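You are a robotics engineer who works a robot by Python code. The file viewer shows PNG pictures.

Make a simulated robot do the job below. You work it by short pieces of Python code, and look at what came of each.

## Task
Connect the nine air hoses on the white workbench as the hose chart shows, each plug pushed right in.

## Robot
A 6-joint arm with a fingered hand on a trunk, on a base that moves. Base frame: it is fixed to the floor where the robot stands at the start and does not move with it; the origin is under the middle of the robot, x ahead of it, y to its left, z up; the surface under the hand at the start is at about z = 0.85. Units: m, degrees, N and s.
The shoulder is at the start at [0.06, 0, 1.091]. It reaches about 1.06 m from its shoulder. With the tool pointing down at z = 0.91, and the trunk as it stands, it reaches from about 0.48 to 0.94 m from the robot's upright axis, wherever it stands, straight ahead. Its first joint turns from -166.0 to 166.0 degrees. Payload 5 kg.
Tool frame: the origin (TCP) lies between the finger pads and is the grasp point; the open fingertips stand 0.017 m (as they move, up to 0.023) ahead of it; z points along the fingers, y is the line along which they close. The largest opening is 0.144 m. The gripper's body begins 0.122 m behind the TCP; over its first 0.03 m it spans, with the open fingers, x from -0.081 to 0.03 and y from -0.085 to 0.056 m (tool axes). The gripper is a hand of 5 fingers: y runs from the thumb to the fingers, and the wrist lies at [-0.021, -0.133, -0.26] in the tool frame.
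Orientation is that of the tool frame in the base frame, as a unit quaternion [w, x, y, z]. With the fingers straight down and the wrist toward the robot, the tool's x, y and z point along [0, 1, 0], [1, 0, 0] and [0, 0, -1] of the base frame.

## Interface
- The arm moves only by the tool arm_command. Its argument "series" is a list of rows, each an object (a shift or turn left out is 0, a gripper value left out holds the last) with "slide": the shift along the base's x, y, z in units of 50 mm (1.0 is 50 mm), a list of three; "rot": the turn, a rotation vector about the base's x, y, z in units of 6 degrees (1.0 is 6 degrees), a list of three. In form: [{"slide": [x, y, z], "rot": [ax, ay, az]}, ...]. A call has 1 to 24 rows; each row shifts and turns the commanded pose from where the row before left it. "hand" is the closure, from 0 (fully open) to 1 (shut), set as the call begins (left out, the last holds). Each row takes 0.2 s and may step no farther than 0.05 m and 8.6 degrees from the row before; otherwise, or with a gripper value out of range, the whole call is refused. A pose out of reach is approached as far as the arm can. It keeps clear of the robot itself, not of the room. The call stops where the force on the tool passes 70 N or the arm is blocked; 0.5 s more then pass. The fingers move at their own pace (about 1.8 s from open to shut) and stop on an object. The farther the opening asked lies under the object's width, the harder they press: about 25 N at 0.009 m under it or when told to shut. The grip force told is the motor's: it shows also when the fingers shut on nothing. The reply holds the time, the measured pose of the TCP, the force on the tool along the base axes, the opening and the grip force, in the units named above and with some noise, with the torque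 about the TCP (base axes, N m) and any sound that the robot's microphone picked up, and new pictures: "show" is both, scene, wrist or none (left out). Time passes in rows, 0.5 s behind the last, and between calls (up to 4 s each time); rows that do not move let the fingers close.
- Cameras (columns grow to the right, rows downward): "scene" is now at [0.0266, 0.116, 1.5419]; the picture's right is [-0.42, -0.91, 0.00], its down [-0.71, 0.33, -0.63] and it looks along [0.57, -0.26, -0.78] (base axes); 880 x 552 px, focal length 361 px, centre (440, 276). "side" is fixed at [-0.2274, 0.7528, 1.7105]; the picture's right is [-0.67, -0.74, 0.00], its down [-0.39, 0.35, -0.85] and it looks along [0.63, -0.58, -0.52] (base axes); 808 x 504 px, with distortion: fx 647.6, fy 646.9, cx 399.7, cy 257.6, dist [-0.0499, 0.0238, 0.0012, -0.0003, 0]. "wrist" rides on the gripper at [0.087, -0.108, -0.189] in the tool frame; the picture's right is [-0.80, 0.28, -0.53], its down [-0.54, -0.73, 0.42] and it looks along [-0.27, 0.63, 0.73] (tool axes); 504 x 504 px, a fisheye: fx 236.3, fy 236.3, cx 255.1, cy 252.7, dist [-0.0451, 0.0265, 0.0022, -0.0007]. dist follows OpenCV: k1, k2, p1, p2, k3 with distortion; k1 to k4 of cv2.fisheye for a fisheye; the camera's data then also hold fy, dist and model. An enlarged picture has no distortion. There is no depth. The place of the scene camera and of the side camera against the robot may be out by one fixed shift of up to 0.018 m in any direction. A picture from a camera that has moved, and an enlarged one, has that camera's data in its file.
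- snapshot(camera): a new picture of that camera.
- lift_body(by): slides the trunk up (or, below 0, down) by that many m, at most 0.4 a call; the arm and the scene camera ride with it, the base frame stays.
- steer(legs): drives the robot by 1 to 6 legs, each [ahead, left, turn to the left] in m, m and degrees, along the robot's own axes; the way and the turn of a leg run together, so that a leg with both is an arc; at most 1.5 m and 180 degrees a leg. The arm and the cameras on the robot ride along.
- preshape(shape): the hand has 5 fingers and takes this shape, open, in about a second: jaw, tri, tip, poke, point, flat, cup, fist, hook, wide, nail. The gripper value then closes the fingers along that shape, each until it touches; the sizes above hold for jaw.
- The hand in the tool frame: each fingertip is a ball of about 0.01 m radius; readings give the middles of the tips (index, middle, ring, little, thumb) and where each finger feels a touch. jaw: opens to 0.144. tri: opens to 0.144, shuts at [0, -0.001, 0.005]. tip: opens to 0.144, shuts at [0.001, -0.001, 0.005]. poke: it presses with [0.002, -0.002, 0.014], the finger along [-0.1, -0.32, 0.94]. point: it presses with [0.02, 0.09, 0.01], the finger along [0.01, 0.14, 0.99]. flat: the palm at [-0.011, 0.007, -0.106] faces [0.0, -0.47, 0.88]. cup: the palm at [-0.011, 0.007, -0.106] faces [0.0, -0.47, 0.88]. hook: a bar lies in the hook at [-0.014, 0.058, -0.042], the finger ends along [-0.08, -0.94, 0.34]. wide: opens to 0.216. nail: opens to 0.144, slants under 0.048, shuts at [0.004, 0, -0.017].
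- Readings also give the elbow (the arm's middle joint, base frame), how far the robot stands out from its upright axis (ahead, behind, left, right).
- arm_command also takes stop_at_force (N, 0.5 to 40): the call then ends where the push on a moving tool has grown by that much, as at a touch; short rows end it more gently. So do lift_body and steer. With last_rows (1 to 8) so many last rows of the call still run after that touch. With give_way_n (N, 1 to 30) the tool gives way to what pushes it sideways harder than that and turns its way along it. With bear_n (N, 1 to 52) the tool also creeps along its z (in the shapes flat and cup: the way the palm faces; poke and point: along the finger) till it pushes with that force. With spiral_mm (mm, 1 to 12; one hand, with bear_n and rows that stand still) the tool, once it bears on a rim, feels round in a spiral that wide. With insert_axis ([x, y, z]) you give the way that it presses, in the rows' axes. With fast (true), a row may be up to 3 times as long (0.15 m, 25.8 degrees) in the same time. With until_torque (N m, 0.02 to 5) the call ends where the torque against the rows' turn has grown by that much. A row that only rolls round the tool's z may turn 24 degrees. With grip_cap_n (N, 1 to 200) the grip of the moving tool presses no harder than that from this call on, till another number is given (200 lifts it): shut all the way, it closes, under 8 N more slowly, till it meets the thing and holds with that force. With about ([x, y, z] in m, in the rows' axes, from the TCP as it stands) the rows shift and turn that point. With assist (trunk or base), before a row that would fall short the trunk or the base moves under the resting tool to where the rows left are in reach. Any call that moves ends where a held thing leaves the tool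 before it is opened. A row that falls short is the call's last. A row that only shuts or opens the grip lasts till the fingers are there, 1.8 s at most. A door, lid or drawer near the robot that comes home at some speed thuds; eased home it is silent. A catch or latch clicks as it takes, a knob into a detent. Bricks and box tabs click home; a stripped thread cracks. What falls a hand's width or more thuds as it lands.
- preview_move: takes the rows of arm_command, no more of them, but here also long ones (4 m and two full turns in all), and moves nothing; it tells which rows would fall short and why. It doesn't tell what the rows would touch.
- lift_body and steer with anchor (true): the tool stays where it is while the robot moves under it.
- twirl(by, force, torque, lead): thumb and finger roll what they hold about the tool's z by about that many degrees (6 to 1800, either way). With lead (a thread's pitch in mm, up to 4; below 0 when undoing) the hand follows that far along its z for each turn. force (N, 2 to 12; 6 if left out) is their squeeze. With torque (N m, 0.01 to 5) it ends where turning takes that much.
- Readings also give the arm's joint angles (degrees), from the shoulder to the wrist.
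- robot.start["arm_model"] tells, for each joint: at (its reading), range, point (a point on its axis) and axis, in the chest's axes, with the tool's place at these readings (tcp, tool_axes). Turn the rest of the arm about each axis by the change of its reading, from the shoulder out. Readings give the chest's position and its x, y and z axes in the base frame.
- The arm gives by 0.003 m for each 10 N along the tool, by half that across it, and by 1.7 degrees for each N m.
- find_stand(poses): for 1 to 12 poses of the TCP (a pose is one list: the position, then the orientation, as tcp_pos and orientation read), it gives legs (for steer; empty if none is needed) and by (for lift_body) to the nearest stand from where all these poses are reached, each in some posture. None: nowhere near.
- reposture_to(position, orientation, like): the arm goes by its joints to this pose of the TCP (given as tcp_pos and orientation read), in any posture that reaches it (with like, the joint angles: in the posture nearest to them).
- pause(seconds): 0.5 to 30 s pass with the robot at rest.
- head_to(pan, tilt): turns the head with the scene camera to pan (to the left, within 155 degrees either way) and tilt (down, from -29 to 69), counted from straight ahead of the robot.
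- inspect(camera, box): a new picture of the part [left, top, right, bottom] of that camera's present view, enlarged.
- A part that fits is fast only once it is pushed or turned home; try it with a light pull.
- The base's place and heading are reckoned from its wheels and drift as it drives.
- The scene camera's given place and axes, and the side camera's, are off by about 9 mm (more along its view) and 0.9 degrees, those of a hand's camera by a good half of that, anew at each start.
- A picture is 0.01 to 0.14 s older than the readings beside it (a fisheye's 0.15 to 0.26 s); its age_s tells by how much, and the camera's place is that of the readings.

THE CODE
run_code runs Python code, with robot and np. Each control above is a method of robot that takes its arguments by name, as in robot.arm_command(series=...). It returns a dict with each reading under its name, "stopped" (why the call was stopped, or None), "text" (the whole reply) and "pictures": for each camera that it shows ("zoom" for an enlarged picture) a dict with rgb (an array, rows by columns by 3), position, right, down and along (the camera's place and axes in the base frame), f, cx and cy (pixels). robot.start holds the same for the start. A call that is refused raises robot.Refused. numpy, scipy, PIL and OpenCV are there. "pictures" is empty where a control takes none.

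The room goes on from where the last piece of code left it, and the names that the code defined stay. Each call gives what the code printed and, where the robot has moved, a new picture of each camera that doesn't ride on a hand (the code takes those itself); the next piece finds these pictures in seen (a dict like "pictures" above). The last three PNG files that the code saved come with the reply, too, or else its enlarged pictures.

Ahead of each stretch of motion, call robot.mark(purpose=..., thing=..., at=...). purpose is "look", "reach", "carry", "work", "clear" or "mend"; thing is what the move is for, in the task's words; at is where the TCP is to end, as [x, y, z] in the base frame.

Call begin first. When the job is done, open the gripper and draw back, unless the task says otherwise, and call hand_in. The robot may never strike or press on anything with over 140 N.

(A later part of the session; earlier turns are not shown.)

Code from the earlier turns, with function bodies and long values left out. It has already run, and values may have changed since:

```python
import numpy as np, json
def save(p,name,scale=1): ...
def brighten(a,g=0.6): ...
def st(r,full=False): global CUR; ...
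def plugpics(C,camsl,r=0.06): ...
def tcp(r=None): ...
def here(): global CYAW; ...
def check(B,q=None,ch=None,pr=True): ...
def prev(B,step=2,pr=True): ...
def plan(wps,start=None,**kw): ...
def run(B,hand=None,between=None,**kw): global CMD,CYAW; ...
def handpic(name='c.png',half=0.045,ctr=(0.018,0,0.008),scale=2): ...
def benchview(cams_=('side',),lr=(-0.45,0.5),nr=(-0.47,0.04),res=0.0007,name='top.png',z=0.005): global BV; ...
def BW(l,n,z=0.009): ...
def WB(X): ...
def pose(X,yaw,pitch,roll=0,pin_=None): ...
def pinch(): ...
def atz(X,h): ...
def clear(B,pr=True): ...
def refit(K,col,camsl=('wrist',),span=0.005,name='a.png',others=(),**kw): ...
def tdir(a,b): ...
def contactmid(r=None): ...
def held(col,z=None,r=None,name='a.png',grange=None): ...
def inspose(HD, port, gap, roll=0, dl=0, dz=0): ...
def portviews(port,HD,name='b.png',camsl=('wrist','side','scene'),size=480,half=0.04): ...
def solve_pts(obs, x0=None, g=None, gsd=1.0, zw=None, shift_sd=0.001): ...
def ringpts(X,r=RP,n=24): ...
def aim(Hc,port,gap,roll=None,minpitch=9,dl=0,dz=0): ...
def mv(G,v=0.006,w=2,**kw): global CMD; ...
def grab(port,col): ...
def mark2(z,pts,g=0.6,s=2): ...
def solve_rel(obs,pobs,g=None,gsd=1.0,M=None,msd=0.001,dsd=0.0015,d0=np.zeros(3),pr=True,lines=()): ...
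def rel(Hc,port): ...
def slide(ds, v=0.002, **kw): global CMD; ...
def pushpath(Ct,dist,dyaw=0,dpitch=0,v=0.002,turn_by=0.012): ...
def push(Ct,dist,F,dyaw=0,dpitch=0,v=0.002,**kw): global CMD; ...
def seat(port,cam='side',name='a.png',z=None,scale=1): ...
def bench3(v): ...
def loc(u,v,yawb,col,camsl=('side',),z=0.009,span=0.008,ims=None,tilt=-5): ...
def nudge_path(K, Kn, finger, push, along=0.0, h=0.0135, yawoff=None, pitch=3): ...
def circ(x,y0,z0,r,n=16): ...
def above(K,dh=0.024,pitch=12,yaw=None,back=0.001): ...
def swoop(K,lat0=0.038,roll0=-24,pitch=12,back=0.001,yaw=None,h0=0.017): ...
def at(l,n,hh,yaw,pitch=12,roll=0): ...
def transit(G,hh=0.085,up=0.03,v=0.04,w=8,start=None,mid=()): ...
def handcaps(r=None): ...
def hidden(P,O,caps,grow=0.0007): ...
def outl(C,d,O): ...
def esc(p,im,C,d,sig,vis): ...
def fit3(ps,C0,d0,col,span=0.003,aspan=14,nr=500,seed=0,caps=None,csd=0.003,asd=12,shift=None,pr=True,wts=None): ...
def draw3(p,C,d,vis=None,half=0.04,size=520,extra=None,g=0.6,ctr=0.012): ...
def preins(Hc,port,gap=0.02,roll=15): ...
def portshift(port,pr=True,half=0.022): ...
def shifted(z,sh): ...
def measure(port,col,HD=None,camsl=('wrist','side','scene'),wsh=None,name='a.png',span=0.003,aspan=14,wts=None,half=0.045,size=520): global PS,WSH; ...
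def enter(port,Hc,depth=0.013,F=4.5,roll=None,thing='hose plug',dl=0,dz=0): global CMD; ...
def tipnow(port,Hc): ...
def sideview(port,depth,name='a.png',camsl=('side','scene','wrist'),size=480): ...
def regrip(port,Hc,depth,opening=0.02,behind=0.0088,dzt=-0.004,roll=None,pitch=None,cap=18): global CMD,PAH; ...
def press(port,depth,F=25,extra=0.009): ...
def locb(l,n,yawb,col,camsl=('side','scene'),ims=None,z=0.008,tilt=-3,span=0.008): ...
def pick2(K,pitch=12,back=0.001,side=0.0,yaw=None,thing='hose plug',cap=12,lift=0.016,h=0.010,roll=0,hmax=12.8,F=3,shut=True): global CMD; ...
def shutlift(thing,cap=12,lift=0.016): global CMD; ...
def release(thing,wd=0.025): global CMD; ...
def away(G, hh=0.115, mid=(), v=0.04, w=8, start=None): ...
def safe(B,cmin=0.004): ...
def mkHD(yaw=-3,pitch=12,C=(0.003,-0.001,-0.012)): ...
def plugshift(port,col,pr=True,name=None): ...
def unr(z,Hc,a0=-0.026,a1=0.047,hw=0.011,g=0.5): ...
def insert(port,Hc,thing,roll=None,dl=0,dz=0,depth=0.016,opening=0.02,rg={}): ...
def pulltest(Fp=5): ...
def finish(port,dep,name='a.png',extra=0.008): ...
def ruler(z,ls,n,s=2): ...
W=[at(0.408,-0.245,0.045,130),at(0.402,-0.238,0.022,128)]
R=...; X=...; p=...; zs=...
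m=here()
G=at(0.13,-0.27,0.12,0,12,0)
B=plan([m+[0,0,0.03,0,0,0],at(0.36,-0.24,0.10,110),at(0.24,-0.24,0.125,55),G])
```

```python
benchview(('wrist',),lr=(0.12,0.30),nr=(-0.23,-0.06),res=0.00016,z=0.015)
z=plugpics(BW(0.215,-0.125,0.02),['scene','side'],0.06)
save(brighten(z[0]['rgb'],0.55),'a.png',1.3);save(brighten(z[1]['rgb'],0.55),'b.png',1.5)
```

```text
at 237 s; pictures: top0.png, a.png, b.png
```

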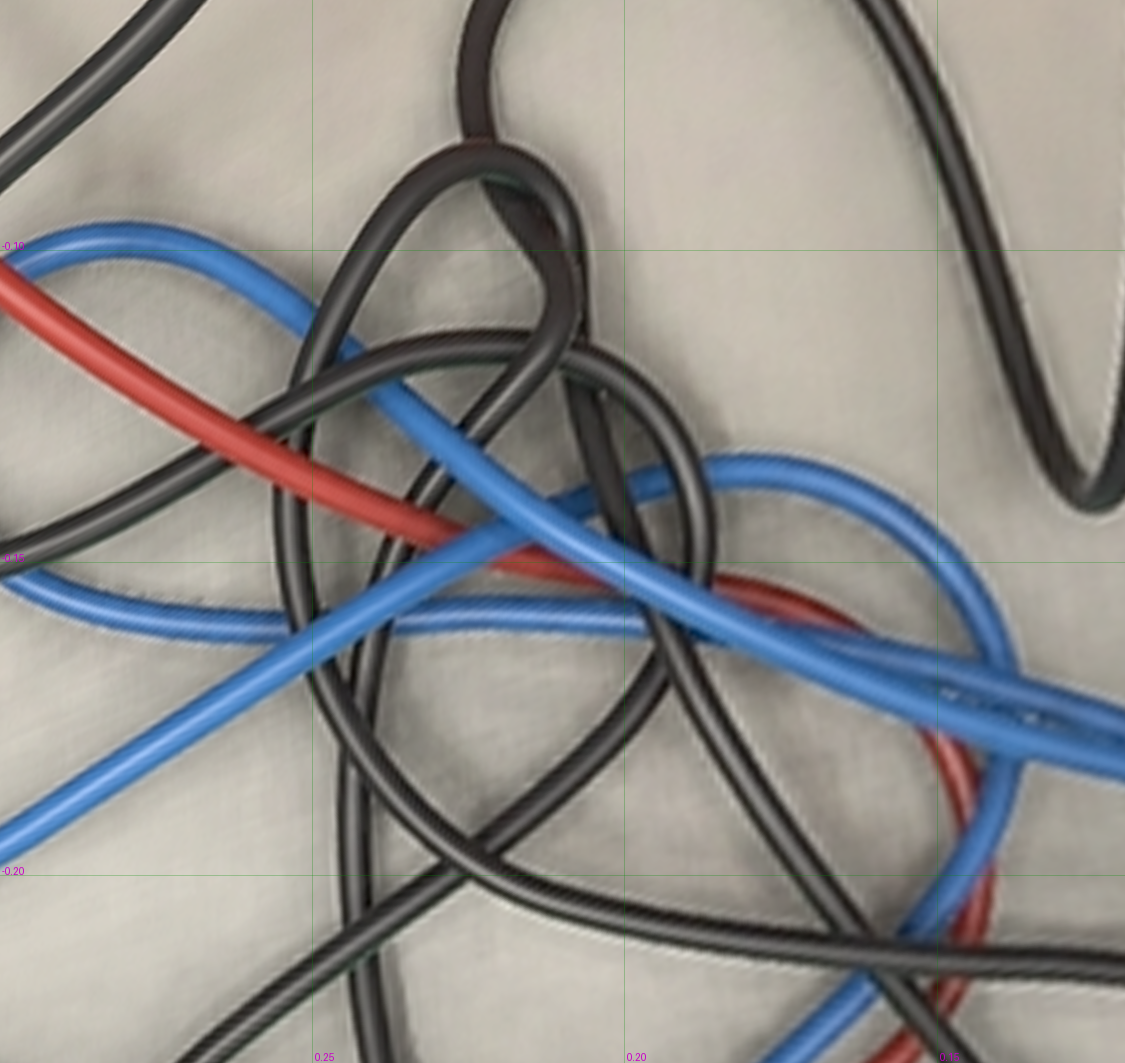

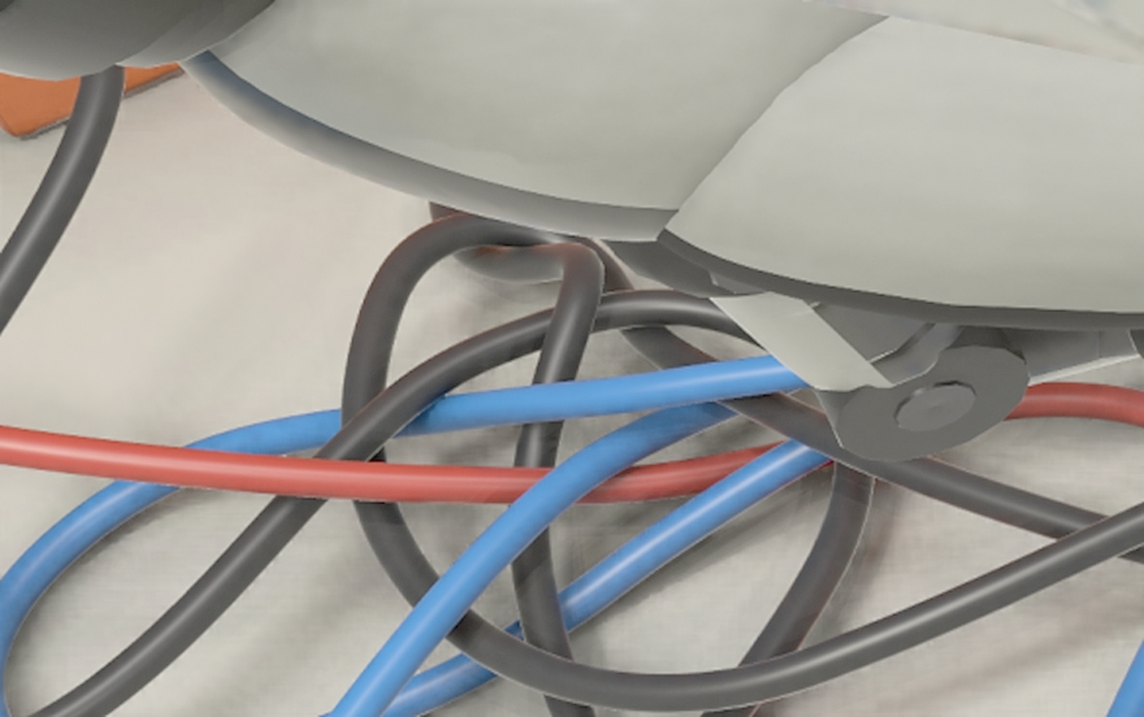

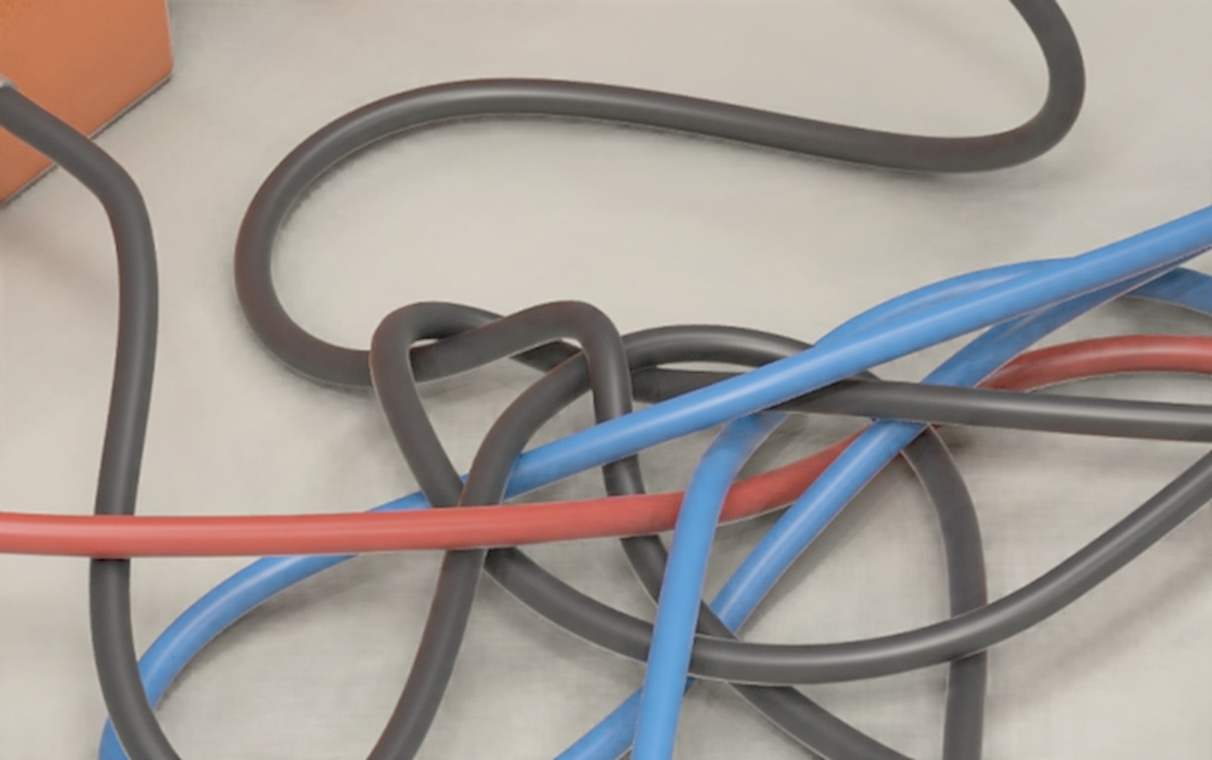

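```python
ims=[]
K3B=locb(0.126,-0.252,-146,'k',camsl=('wrist','side','scene'),ims=ims,z=0.009,tilt=-8)
save(np.hstack(ims),'a.png')
KR=(K3B[0],K3B[1]+180,0)
G=pose(atz(KR[0],0.036),KR[1],6);print(G)
B=plan([G+[0,0,0.03,-10,0,0],G]);safe(B)
W=[at(0.08,-0.275,0.035,60,5),at(-0.02,-0.295,0.04,80,3),at(-0.15,-0.31,0.045,88,3),at(-0.35,-0.33,0.05,92,3),at(-0.55,-0.33,0.06,95,3)]
B2=plan(W,start=G,v=0.03);ok,Q=check(B2,q=check(B,pr=False)[1][-1]);print(Q[::3].round(0));prev(np.vstack([B,B2[1:]]))
```

```text
loc [0.4516 0.1254 0.8591] yaw -128.0 tilt -10.5 score 0.43 bench [ 0.1267 -0.2518  0.0083]
[ 0.4513  0.1234  0.87   51.9991  6.      0.    ]
rows 8 end q [-33. -18.   0. 137. -60.  60.  82.] err 0.0000 margins [123.  66.  10.  94.  54.  67.] j6min 60 maxstep 9.0 wrist n max -0.312
  clearance to boxes [('ixPIP', 202), ('ixMCP', 211), ('ixDIP', 212)] to bench [('thTip', 26), ('thIP', 26)]
PREVIEW: every row is in reach
rows 24 end q [ 60.  45.   0.  52.  12.  86. -97.] err 0.0000 margins [104.  54.   2. 104.  78.  74.] j6min 33 maxstep 27.0 wrist n max -0.373
[[-33. -18.   0. 137. -60.  60.  82.]
 [-16. -29.   0. 145. -47.  44.  55.]
 [ 12. -29.   0. 144.   1.  33. -17.]
 [ 31. -19.   0. 137.  24.  40. -61.]
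 [ 43.  -8.   0. 126.  28.  49. -80.]
 [ 51.   4.   0. 113.  27.  56. -90.]
 [ 56.  16.   0.  97.  23.  64. -95.]
 [ 59.  30.   0.  76.  18.  74. -97.]
 [ 60.  45.   0.  52.  12.  86. -97.]]
PREVIEW: would fall short: row 6, 7, 8, 9, 10, 11, 12, 13, 14, 15, 16 (row 6: the arm would meet the robot's body; short by 0.01 m and 2.0 degrees; another posture of the arm reaches the last pose; with assist the robot looks for a place from which the rows are in reach)
at 237 s; pictures: scene, side, a.png
```

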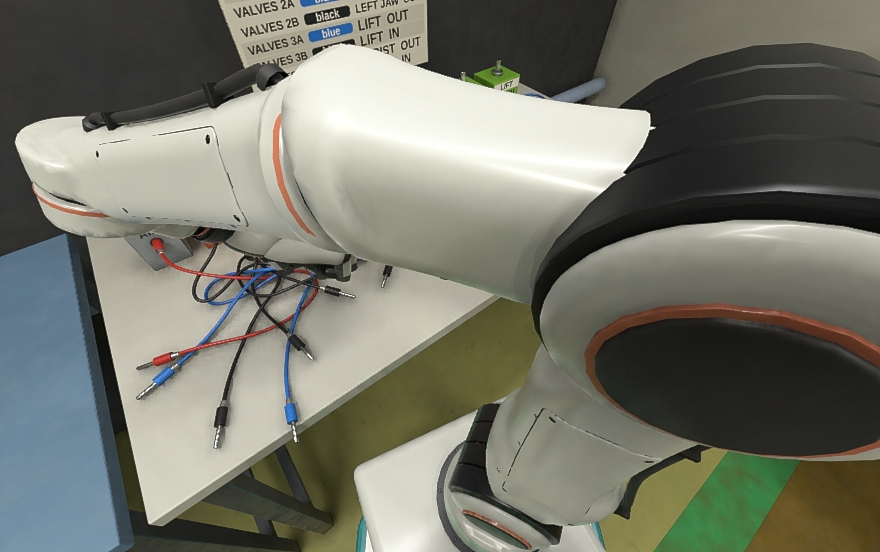

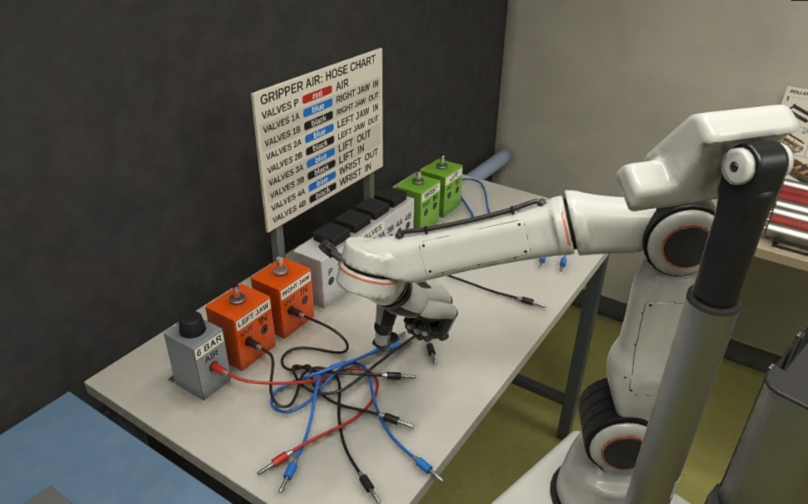

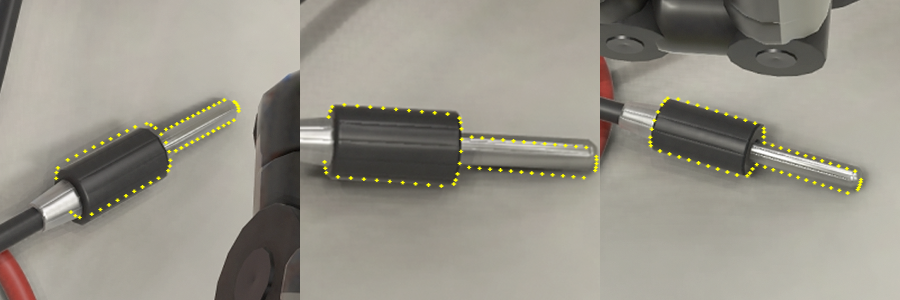

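```python
m=here()
for yw in(-105,-110,-115):
    G=pose(atz(K3B[0],0.012),yw,12);B=plan([G+[0,0,0.05,15,0,0],G]);ok,Q=check(B);print(yw,ok)
G=pose(atz(K3B[0],0.012),-110,12);B=plan([G+[0,0,0.05,15,0,0],G])
W=[at(0.08,-0.28,0.035,-105),at(-0.02,-0.305,0.04,-98),at(-0.15,-0.32,0.045,-92),at(-0.35,-0.33,0.05,-85),at(-0.62,-0.33,0.08,-75)]
B2=plan(W,start=G,v=0.03);ok,Q=check(B2,q=check(B,pr=False)[1][-1]);print(Q[::3].round(0));prev(np.vstack([B,B2[1:]]));clear(B)
G=pose(atz(KR[0],0.012),KR[1],6);B=plan([G+[0,0,0.05,-10,0,0],G])
W=[at(0.08,-0.275,0.04,58,3,12),at(-0.02,-0.295,0.05,75,0,24),at(-0.15,-0.31,0.055,85,0,22),at(-0.35,-0.33,0.055,92,3,8),at(-0.65,-0.33,0.06,95,3)]
B2=plan(W,start=G,v=0.03);ok,Q=check(B2,q=check(B,pr=False)[1][-1]);print(Q[::3].round(0));prev(np.vstack([B,B2[1:]]))
```

```text
rows 15 end q [-17.  24.   0.  93. -33. 124. 171.] err 0.0000 margins [123.  76.  31.  94.  24.   1.] j6min 110 maxstep 9.0 wrist n max -0.100
-105 True
rows 15 end q [-15.  24.   0.  94. -30. 123. 175.] err 0.0000 margins [123.  76.  31.  94.  23.  -3.] j6min 110 maxstep 10.0 wrist n max -0.100
-110 False
rows 16 end q [-14.  24.   0.  94. -27. 122. 179.] err 0.0000 margins [123.  76.  31.  94.  22.  -7.] j6min 110 maxstep 9.0 wrist n max -0.100
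-115 False
rows 27 end q [ 41.  62.   0.  22. -80. 128.  78.] err 0.0443 margins [123.  56.  20.  73.  24.  -3.] j6min 122 maxstep 17.0 wrist n max -0.101
[[-15.  24.   0.  94. -30. 123. 175.]
 [-11.  18.   0.  99. -39. 127. 163.]
 [ -3.  15.   0. 101. -48. 127. 150.]
 [  6.  16.   0. 100. -55. 126. 139.]
 [ 14.  19.   0.  95. -61. 124. 129.]
 [ 21.  25.   0.  87. -66. 123. 120.]
 [ 28.  32.   0.  76. -71. 123. 110.]
 [ 33.  42.   0.  59. -76. 125.  98.]
 [ 38.  61.   0.  24. -91. 140.  73.]
 [ 41.  62.   0.  22. -80. 128.  78.]]
PREVIEW: would fall short: row 20, 21 (row 20: the arm is stretched; short by 0.021 m and 1.0 degrees; no clear posture reaches the last pose from here; it does with the base 0.071 m ahead and -0.071 to the left and the trunk moved by 0.15; it does with the tool turned by [-15.0, -26.0, 4.0] degrees about the base axes; with assist the robot looks for a place from which the rows are in reach)
  clearance to boxes [('wrist', 94), ('flange', 120), ('cam', 174)] to bench [('thIP', 2), ('thTip', 2)]
rows 28 end q [ 63.  71.   0.   7.   2. 105. -95.] err 0.0427 margins [101.  47.   5. 103.  57.  75.] j6min 56 maxstep 32.0 wrist n max -0.325
[[-33. -16.   0. 139. -61.  56.  87.]
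 [-12. -20.   0. 133. -33.  57.  37.]
 [  7. -12.   0. 125. -19.  64.  -9.]
 [ 21.  -8.   0. 120. -13.  64. -32.]
 [ 32.  -1.   0. 113.  -6.  63. -51.]
 [ 44.   6.   0. 107.   6.  62. -72.]
 [ 52.  16.   0.  95.  13.  67. -86.]
 [ 57.  28.   0.  78.  13.  74. -93.]
 [ 60.  45.   0.  53.  10.  85. -97.]
 [ 62.  71.   0.   7.   1. 106. -96.]]
PREVIEW: would fall short: row 17, 18 (row 17: the arm is stretched; short by 0.005 m and 0.0 degrees; no clear posture reaches the last pose from here; it does with the base 0.0 m ahead and -0.1 to the left and the trunk moved by 0.15; it does with the tool turned by [-19.0, -23.0, -1.0] degrees about the base axes; with assist the robot looks for a place from which the rows are in reach)
at 237 s; pictures: scene, side
```

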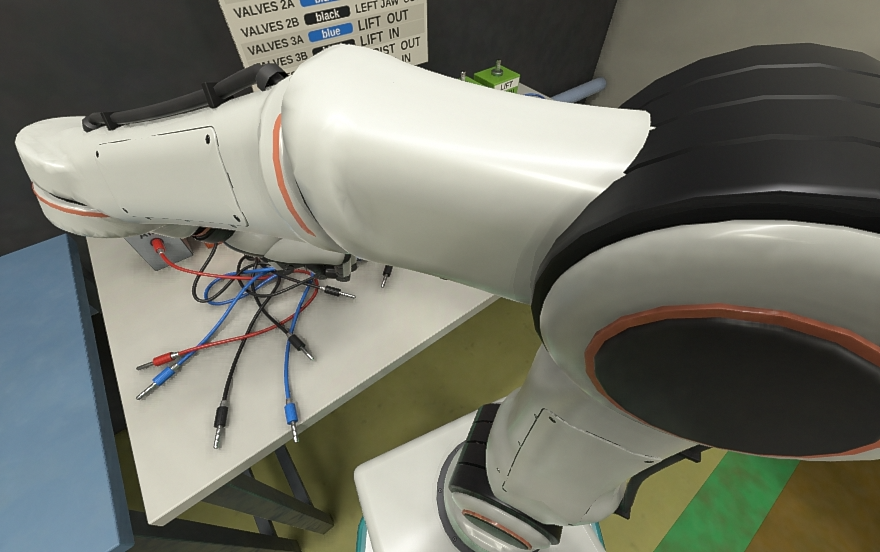

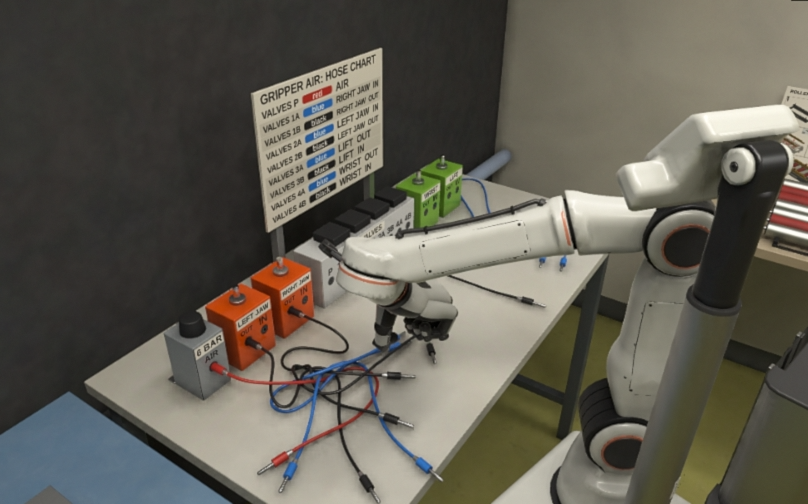

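```python
G=pose(atz(KR[0],0.036),KR[1],6)
B=plan([G+[0,0,0.03,-10,0,0],G])
robot.mark(purpose='reach',thing='black hose plug (to draw it out of the heap)',at=(G[:3]-[0,0,0.026]).tolist())
r=run(B)
K3B2=refit(K3B,'k',camsl=('wrist',),name='b.png',tsd=2)
handpic('c.png',half=0.07,ctr=(0.0,0,0.0),scale=1.5)
```

```text
t 239.1 p [0.451, 0.1238, 0.8717] F [-0.9, 0.9, 0.4] T [0.0, -0.02, 0.02] w 0.0257 g 0.0 q [-32.8, -18.1, 0.0, 136.8, -59.5, 59.9, 81.5] stop None {}
  err mm [-0.3  0.4  1.7] deg [0.07 0.05 0.36]
refit [0.4512 0.1263 0.8591] -124.8 -11.2 score 0.25 moved mm [-0.4  0.9  0. ] bench [ 0.1277 -0.252   0.0083]
at 239 s; pictures: scene, side, b.png, c.png
```

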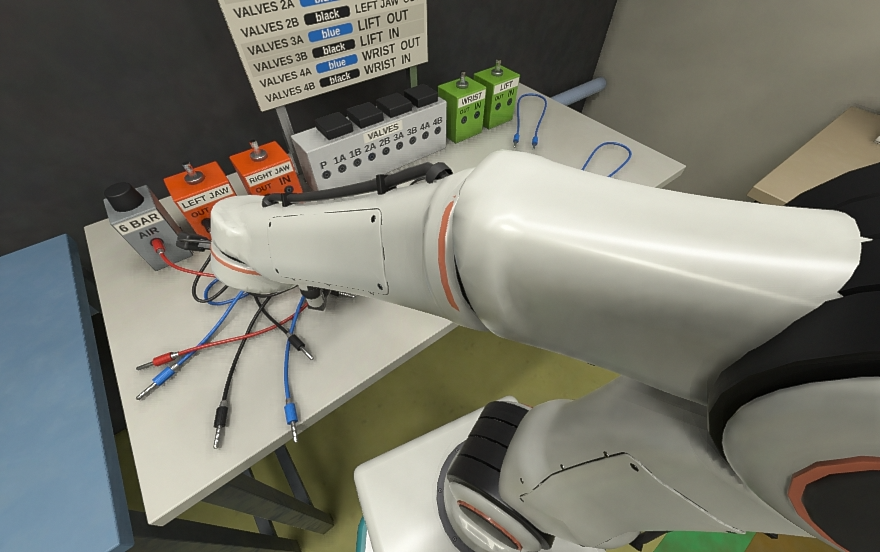

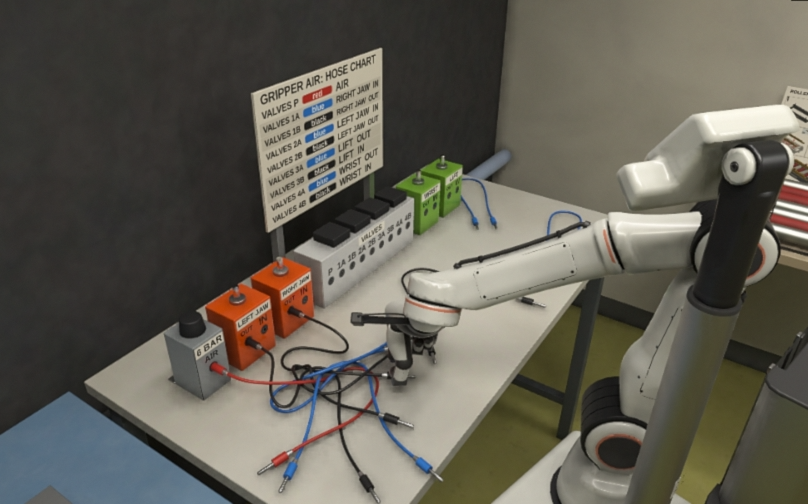

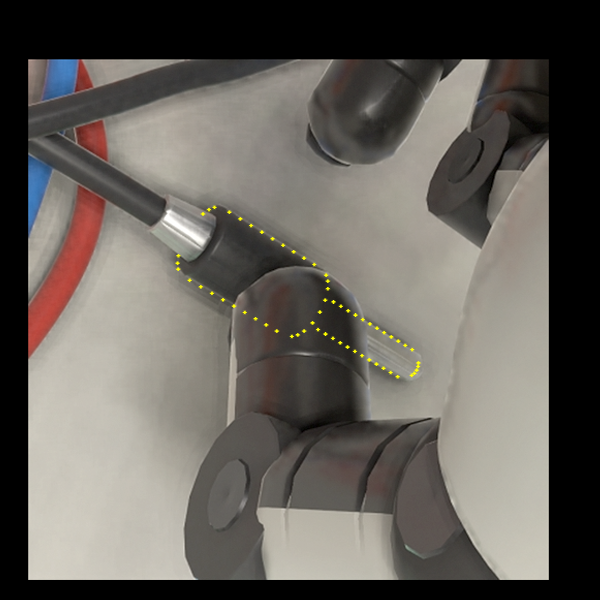

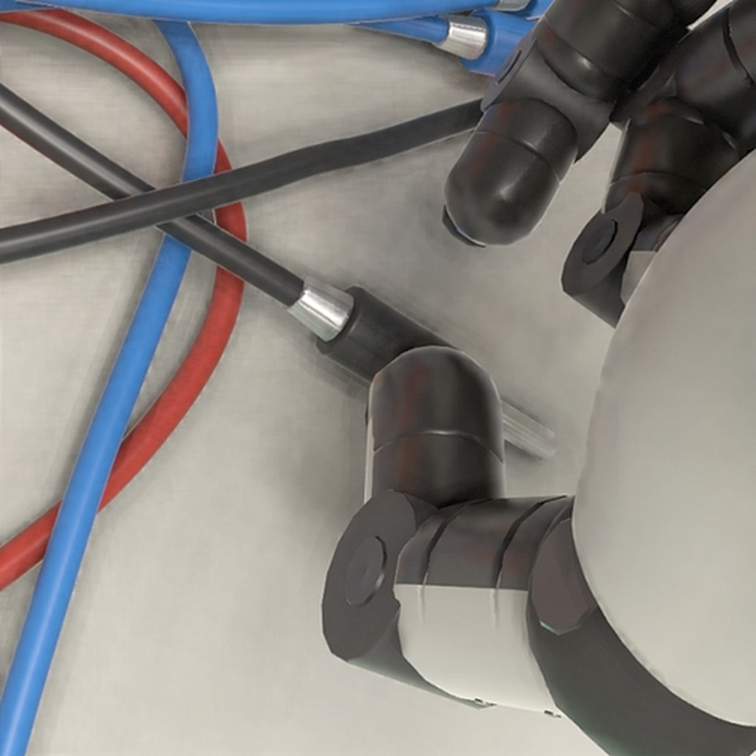

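```python
KR=(K3B2[0],54,0)
ok=pick2(KR,pitch=6,back=-0.002,thing='black hose plug (to draw it out of the heap)')
handpic('b.png',half=0.06,ctr=(0.0,-0.01,-0.012),scale=1)
if ok and CUR['gripper_width']>0.006 and CUR['finger_force']>9:
    W=[at(0.085,-0.278,0.038,58,4,10),at(0.03,-0.295,0.048,68,1,20),at(-0.02,-0.30,0.05,75,0,24)]
    B=plan(W,v=0.007,w=3,ease=False)
    if safe(B):
        robot.mark(purpose='carry',thing='black hose (draw it out of the heap)',at=W[-1][:3].tolist())
        r=run(B,stop_at_force=8,grip_cap_n=18);print(WB(pinch()))
        benchview(('side',),lr=(-0.2,0.47),nr=(-0.47,0.0),res=0.00055)
```

```text
t 241.4 p [0.4525, 0.1259, 0.8433] F [0.9, -0.3, 0.9] T [0.0, 0.01, 0.04] w 0.025 g 0.0 q [-32.9, -15.9, 0.0, 139.4, -61.6, 54.8, 86.7] stop stopped in row 9: the force on the tool changed by as much as was asked; the commanded pose now lies on the row's line, as far along as the tool got {}
  tip heights [9.1, 10.6] pinch off [0.2 0.1]
t 243.6 p [0.4529, 0.1263, 0.843] F [0.1, -0.3, 3.9] T [-0.01, -0.03, 0.01] w 0.0094 g 6.0 q [-32.9, -15.8, 0.0, 139.4, -61.7, 54.7, 87.0] stop None {'touch': [[0.0052, 0.0069, -0.013], None, None, None, [0.0031, -0.0085, -0.0161]]}
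  tips [0.0054, 0.0141, -0.0157] [0.0031, -0.0173, -0.0179] ['touch: [[0.0052, 0.0069, -0.013], -, -, -, [0.0031, -0.0085, -0.0161]]']
t 244.5 p [0.4529, 0.1267, 0.8587] F [0.3, -0.6, -0.4] T [-0.04, -0.02, -0.04] w 0.0094 g 11.7 q [-33.0, -17.1, 0.0, 138.2, -60.6, 56.9, 83.8] stop None {'touch': [[0.0033, 0.0059, -0.016], None, None, None, [0.0024, -0.0082, -0.0172]]}
  >> ['touch: [[0.0033, 0.0059, -0.016], -, -, -, [0.0024, -0.0082, -0.0172]]']
  err mm [ 0.   0.4 -0.3] deg [ 0.   -0.1   0.05]
rows 24 end q [  8. -13.   0. 125. -19.  64.  -9.] err 0.0000 margins [131.  62.   9. 103. 100.  88.] j6min 55 maxstep 5.0 wrist n max -0.331
  clearance to boxes [('ixPIP', 198), ('ixDIP', 208), ('ixMCP', 209)] to bench [('thTip', 15), ('thIP', 15)]
PREVIEW: every row is in reach
t 252.5 p [0.432, -0.0314, 0.884] F [0.8, 1.0, -0.5] T [-0.02, -0.01, -0.01] w 0.0075 g 18.8 q [7.7, -13.0, 0.0, 125.3, -19.5, 64.0, -9.1] stop None {'touch': [[0.0056, 0.0062, -0.0144], None, None, None, [0.0035, -0.008, -0.0158]]}
  >> ['touch: [[0.0056, 0.0062, -0.0144], -, -, -, [0.0035, -0.008, -0.0158]]']
  err mm [ 0.3 -1.1 -1.3] deg [ 0.03 -0.08 -0.22]
[-0.021  -0.2999  0.0488]
at 253 s; pictures: scene, side, a.png, b.png, top0.png
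```

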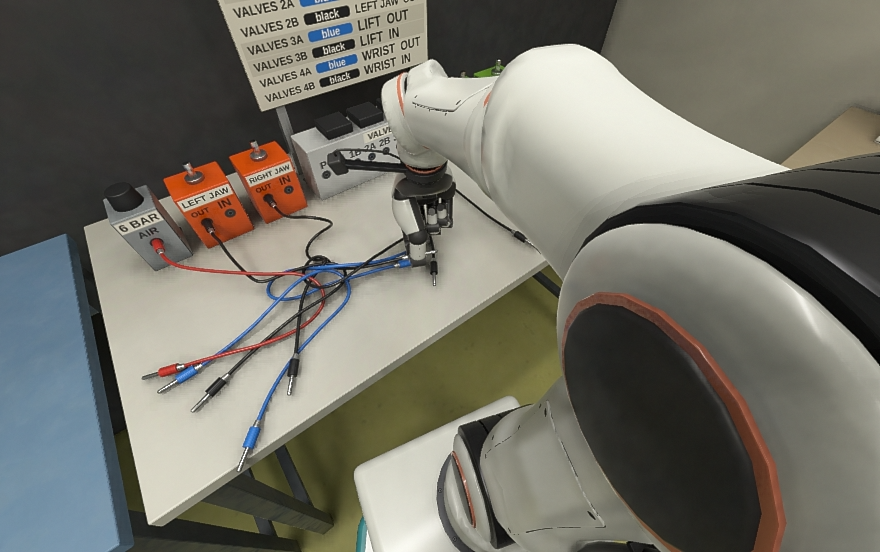

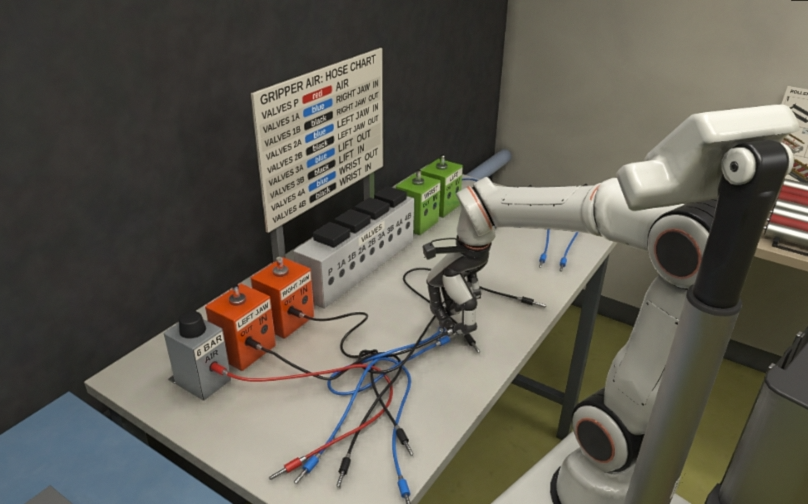

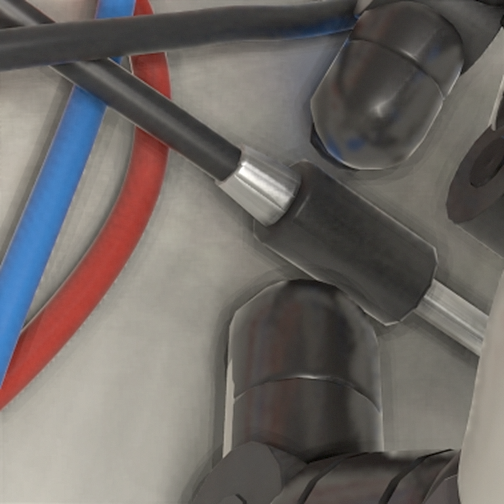

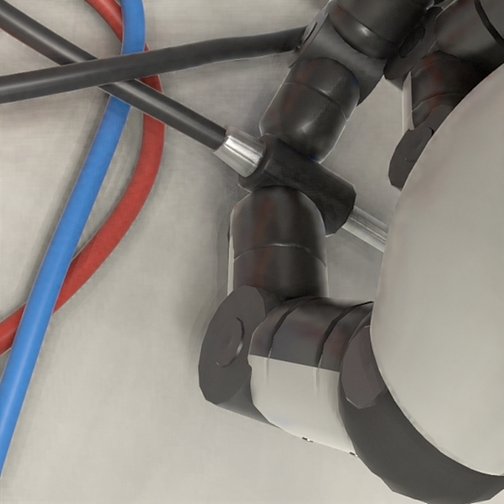

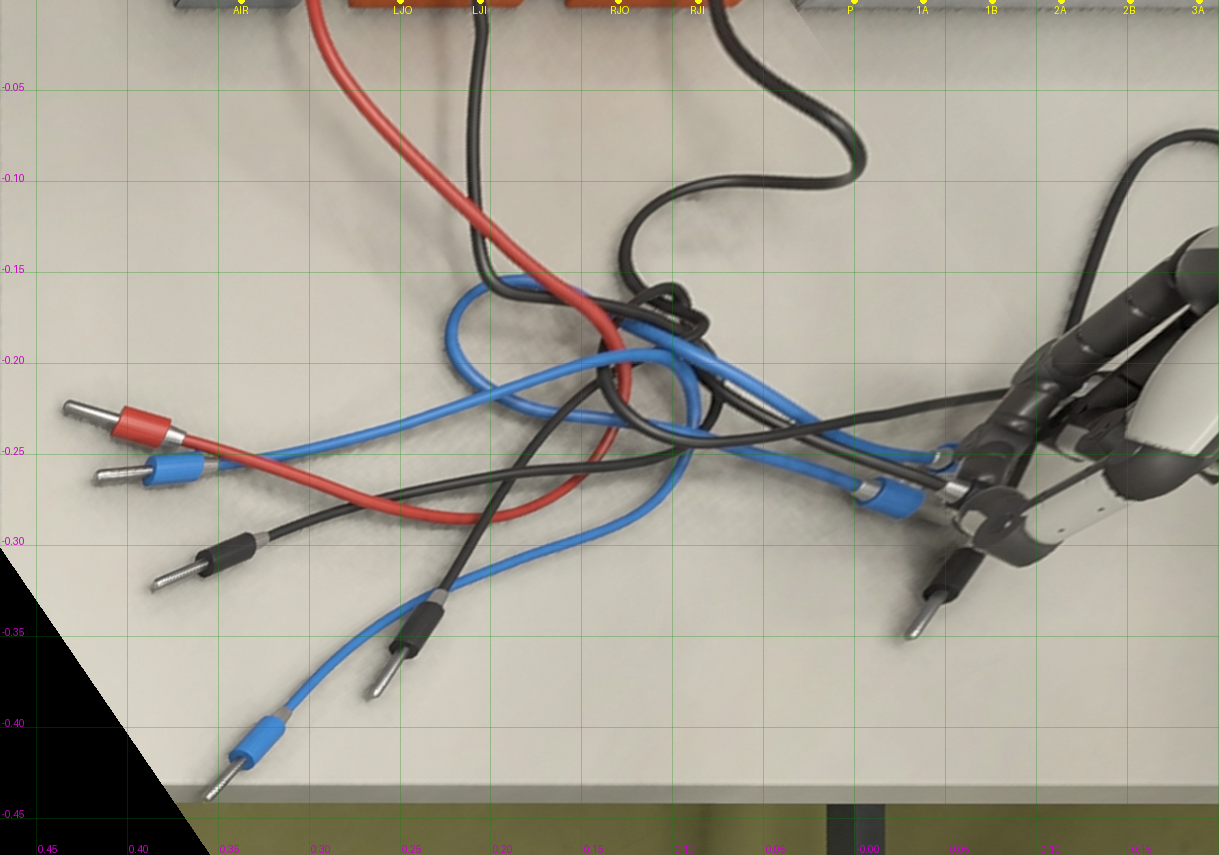

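```python
def corepics(l,n,half=0.07,camsl=('scene','side'),names=('a.png','b.png'),sc=(1.3,1.4)):
    for z,nm,s in zip(plugpics(BW(l,n,0.02),camsl,half),names,sc): save(brighten(z['rgb'],0.6),nm,s)
W=[at(-0.06,-0.30,0.052,80,0,24),at(-0.13,-0.298,0.055,87,0,22)]
B=plan(W,v=0.005,w=3,ease=False)
if safe(B):
    robot.mark(purpose='carry',thing='black hose (draw it out of the heap)',at=W[-1][:3].tolist())
    r=run(B,stop_at_force=7);print(WB(pinch()))
    benchview(('side',),lr=(-0.25,0.47),nr=(-0.47,0.0),res=0.0006)
    corepics(0.04,-0.2,0.085)
```

```text
rows 23 end q [ 23.  -5.   0. 117. -11.  63. -40.] err 0.0000 margins [141.  71.  22. 145. 100. 132.] j6min 63 maxstep 2.0 wrist n max -0.329
  clearance to boxes [('ixPIP', 215), ('ixMCP', 216), ('mid', 233)] to bench [('ixDIP', 27), ('ixTip', 32)]
PREVIEW: every row is in reach
t 257.9 p [0.4609, -0.1362, 0.8899] F [0.5, 5.7, 0.4] T [-0.06, 0.0, -0.01] w 0.0075 g 17.9 q [22.7, -4.8, 0.0, 116.7, -11.3, 63.4, -39.5] stop None {'touch': [[0.0062, 0.006, -0.0148], None, None, None, [0.0037, -0.0081, -0.0164]]}
  >> ['touch: [[0.0062, 0.006, -0.0148], -, -, -, [0.0037, -0.0081, -0.0164]]']
  err mm [ 1.1  2.1 -0.2] deg [-0.33 -0.16  0.17]
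[-0.1282 -0.2963  0.0548]
at 263 s; pictures: scene, side, top0.png, a.png, b.png
```

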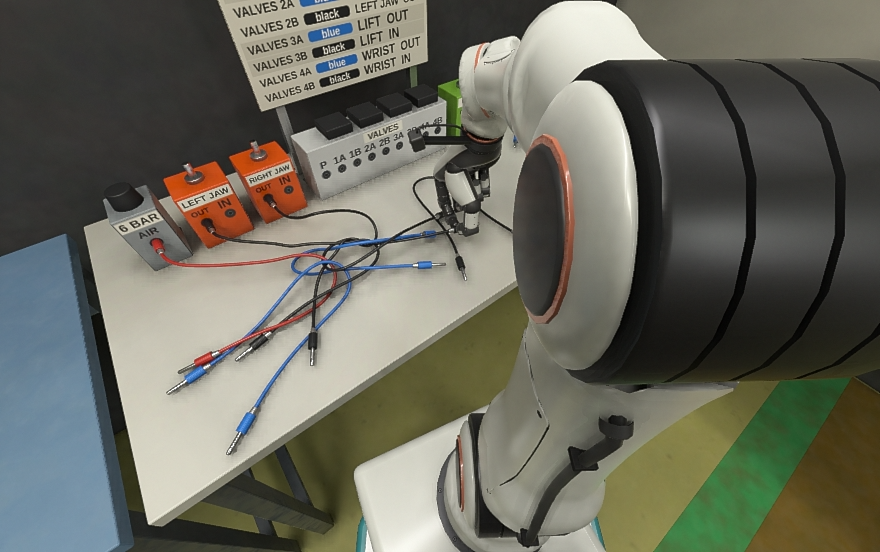

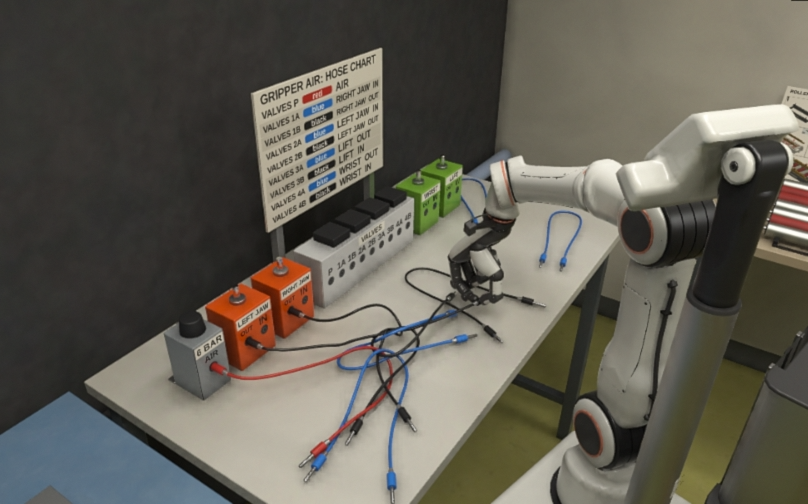

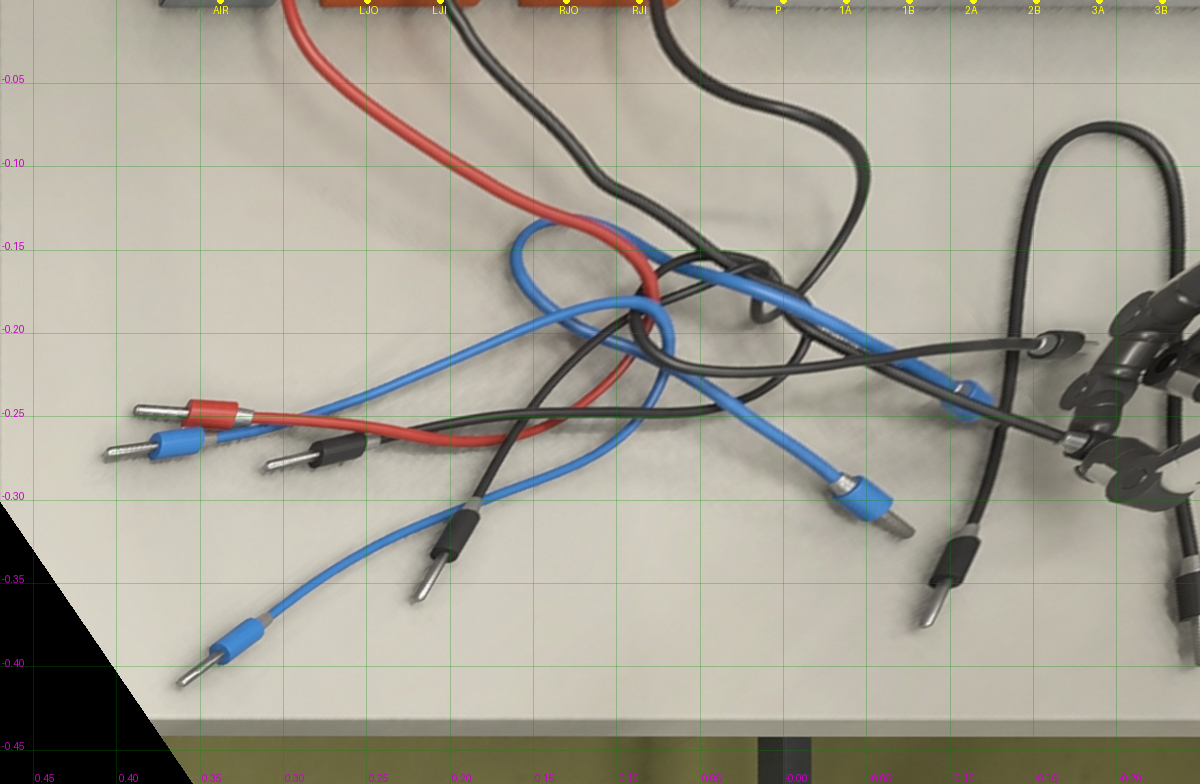

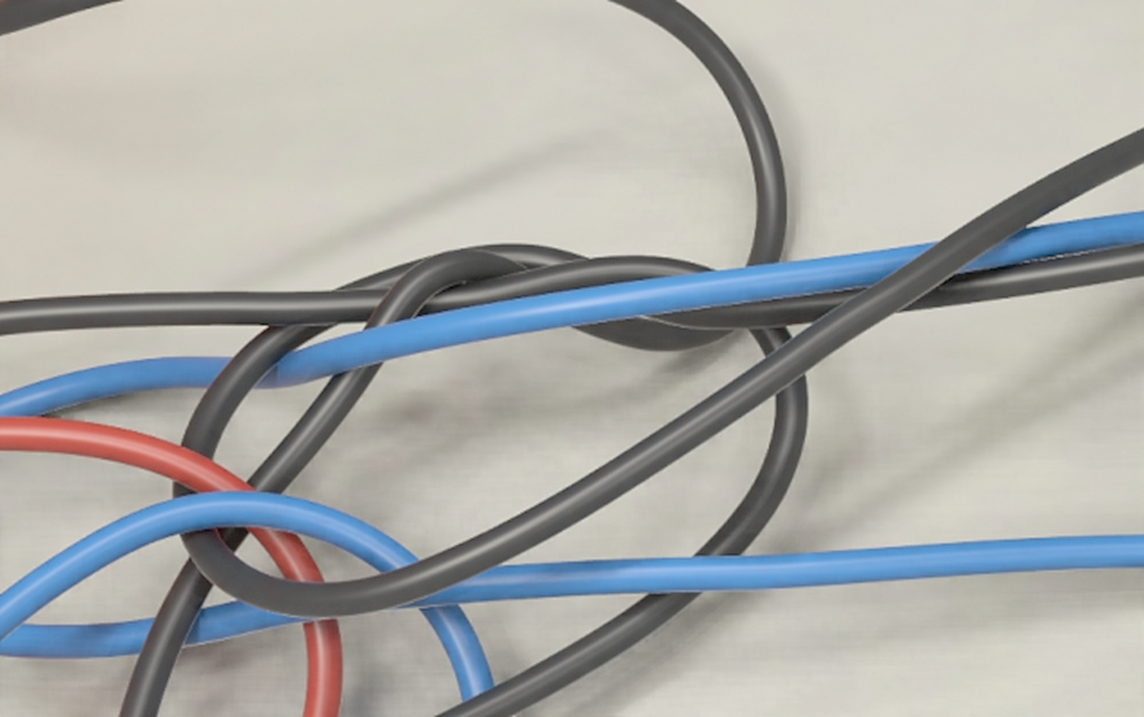

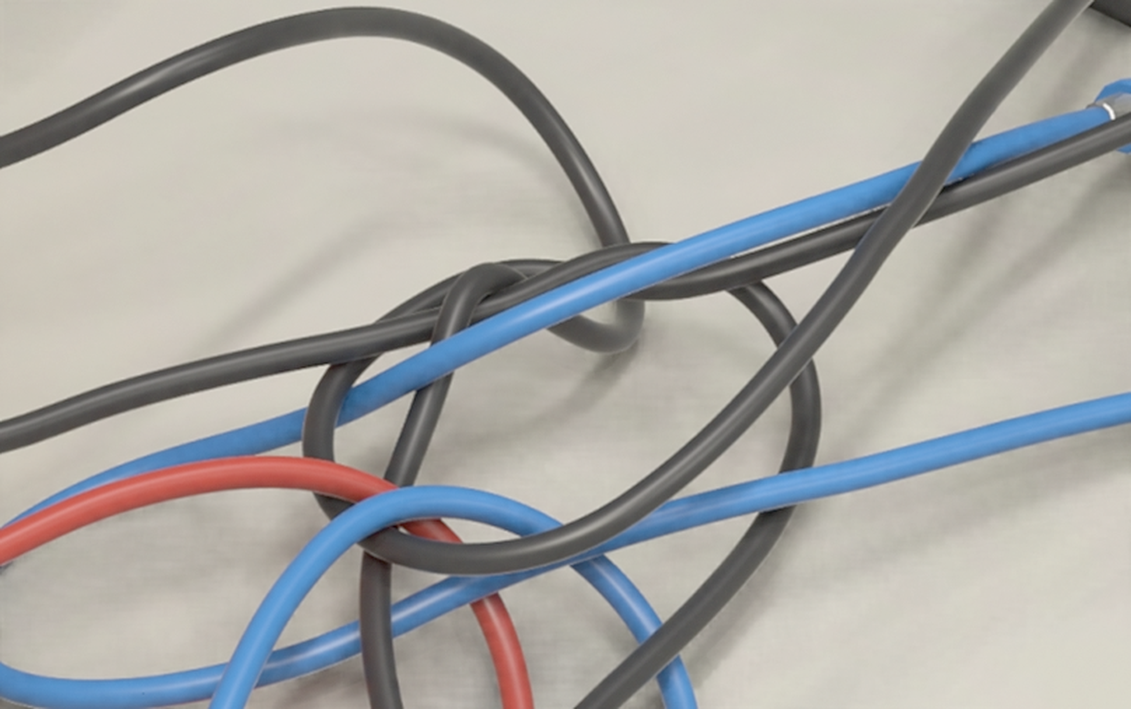

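```python
W=[at(-0.18,-0.305,0.055,87,1,18),at(-0.24,-0.315,0.055,88,2,14)]
B=plan(W,v=0.005,w=3,ease=False)
if safe(B):
    robot.mark(purpose='carry',thing='black hose (draw it out of the heap)',at=W[-1][:3].tolist())
    r=run(B,stop_at_force=5.5);print(WB(pinch()))
    benchview(('side',),lr=(-0.35,0.42),nr=(-0.47,0.0),res=0.0006)
    corepics(-0.03,-0.21,0.09)
```

```text
rows 23 end q [ 39.   1.   0. 111.   3.  60. -62.] err 0.0000 margins [125.  79.  30. 153. 101. 110.] j6min 60 maxstep 1.0 wrist n max -0.334
  clearance to boxes [('ixPIP', 215), ('ixMCP', 215), ('mid', 232)] to bench [('ixDIP', 34), ('ixTip', 38)]
PREVIEW: every row is in reach
t 268.0 p [0.4703, -0.248, 0.8901] F [0.3, 5.1, -0.7] T [-0.08, 0.02, -0.03] w 0.0063 g 17.8 q [39.0, 1.2, 0.0, 111.5, 3.4, 59.9, -62.5] stop None {'touch': [[0.0056, 0.0069, -0.0116], None, None, None, [0.0017, -0.007, -0.0117]]}
  >> ['touch: [[0.0056, 0.0069, -0.0116], -, -, -, [0.0017, -0.007, -0.0117]]']
  err mm [-0.3  0.9  0.7] deg [0.13 0.06 0.  ]
[-0.2391 -0.3151  0.0557]
at 269 s; pictures: scene, side, top0.png, a.png, b.png
```

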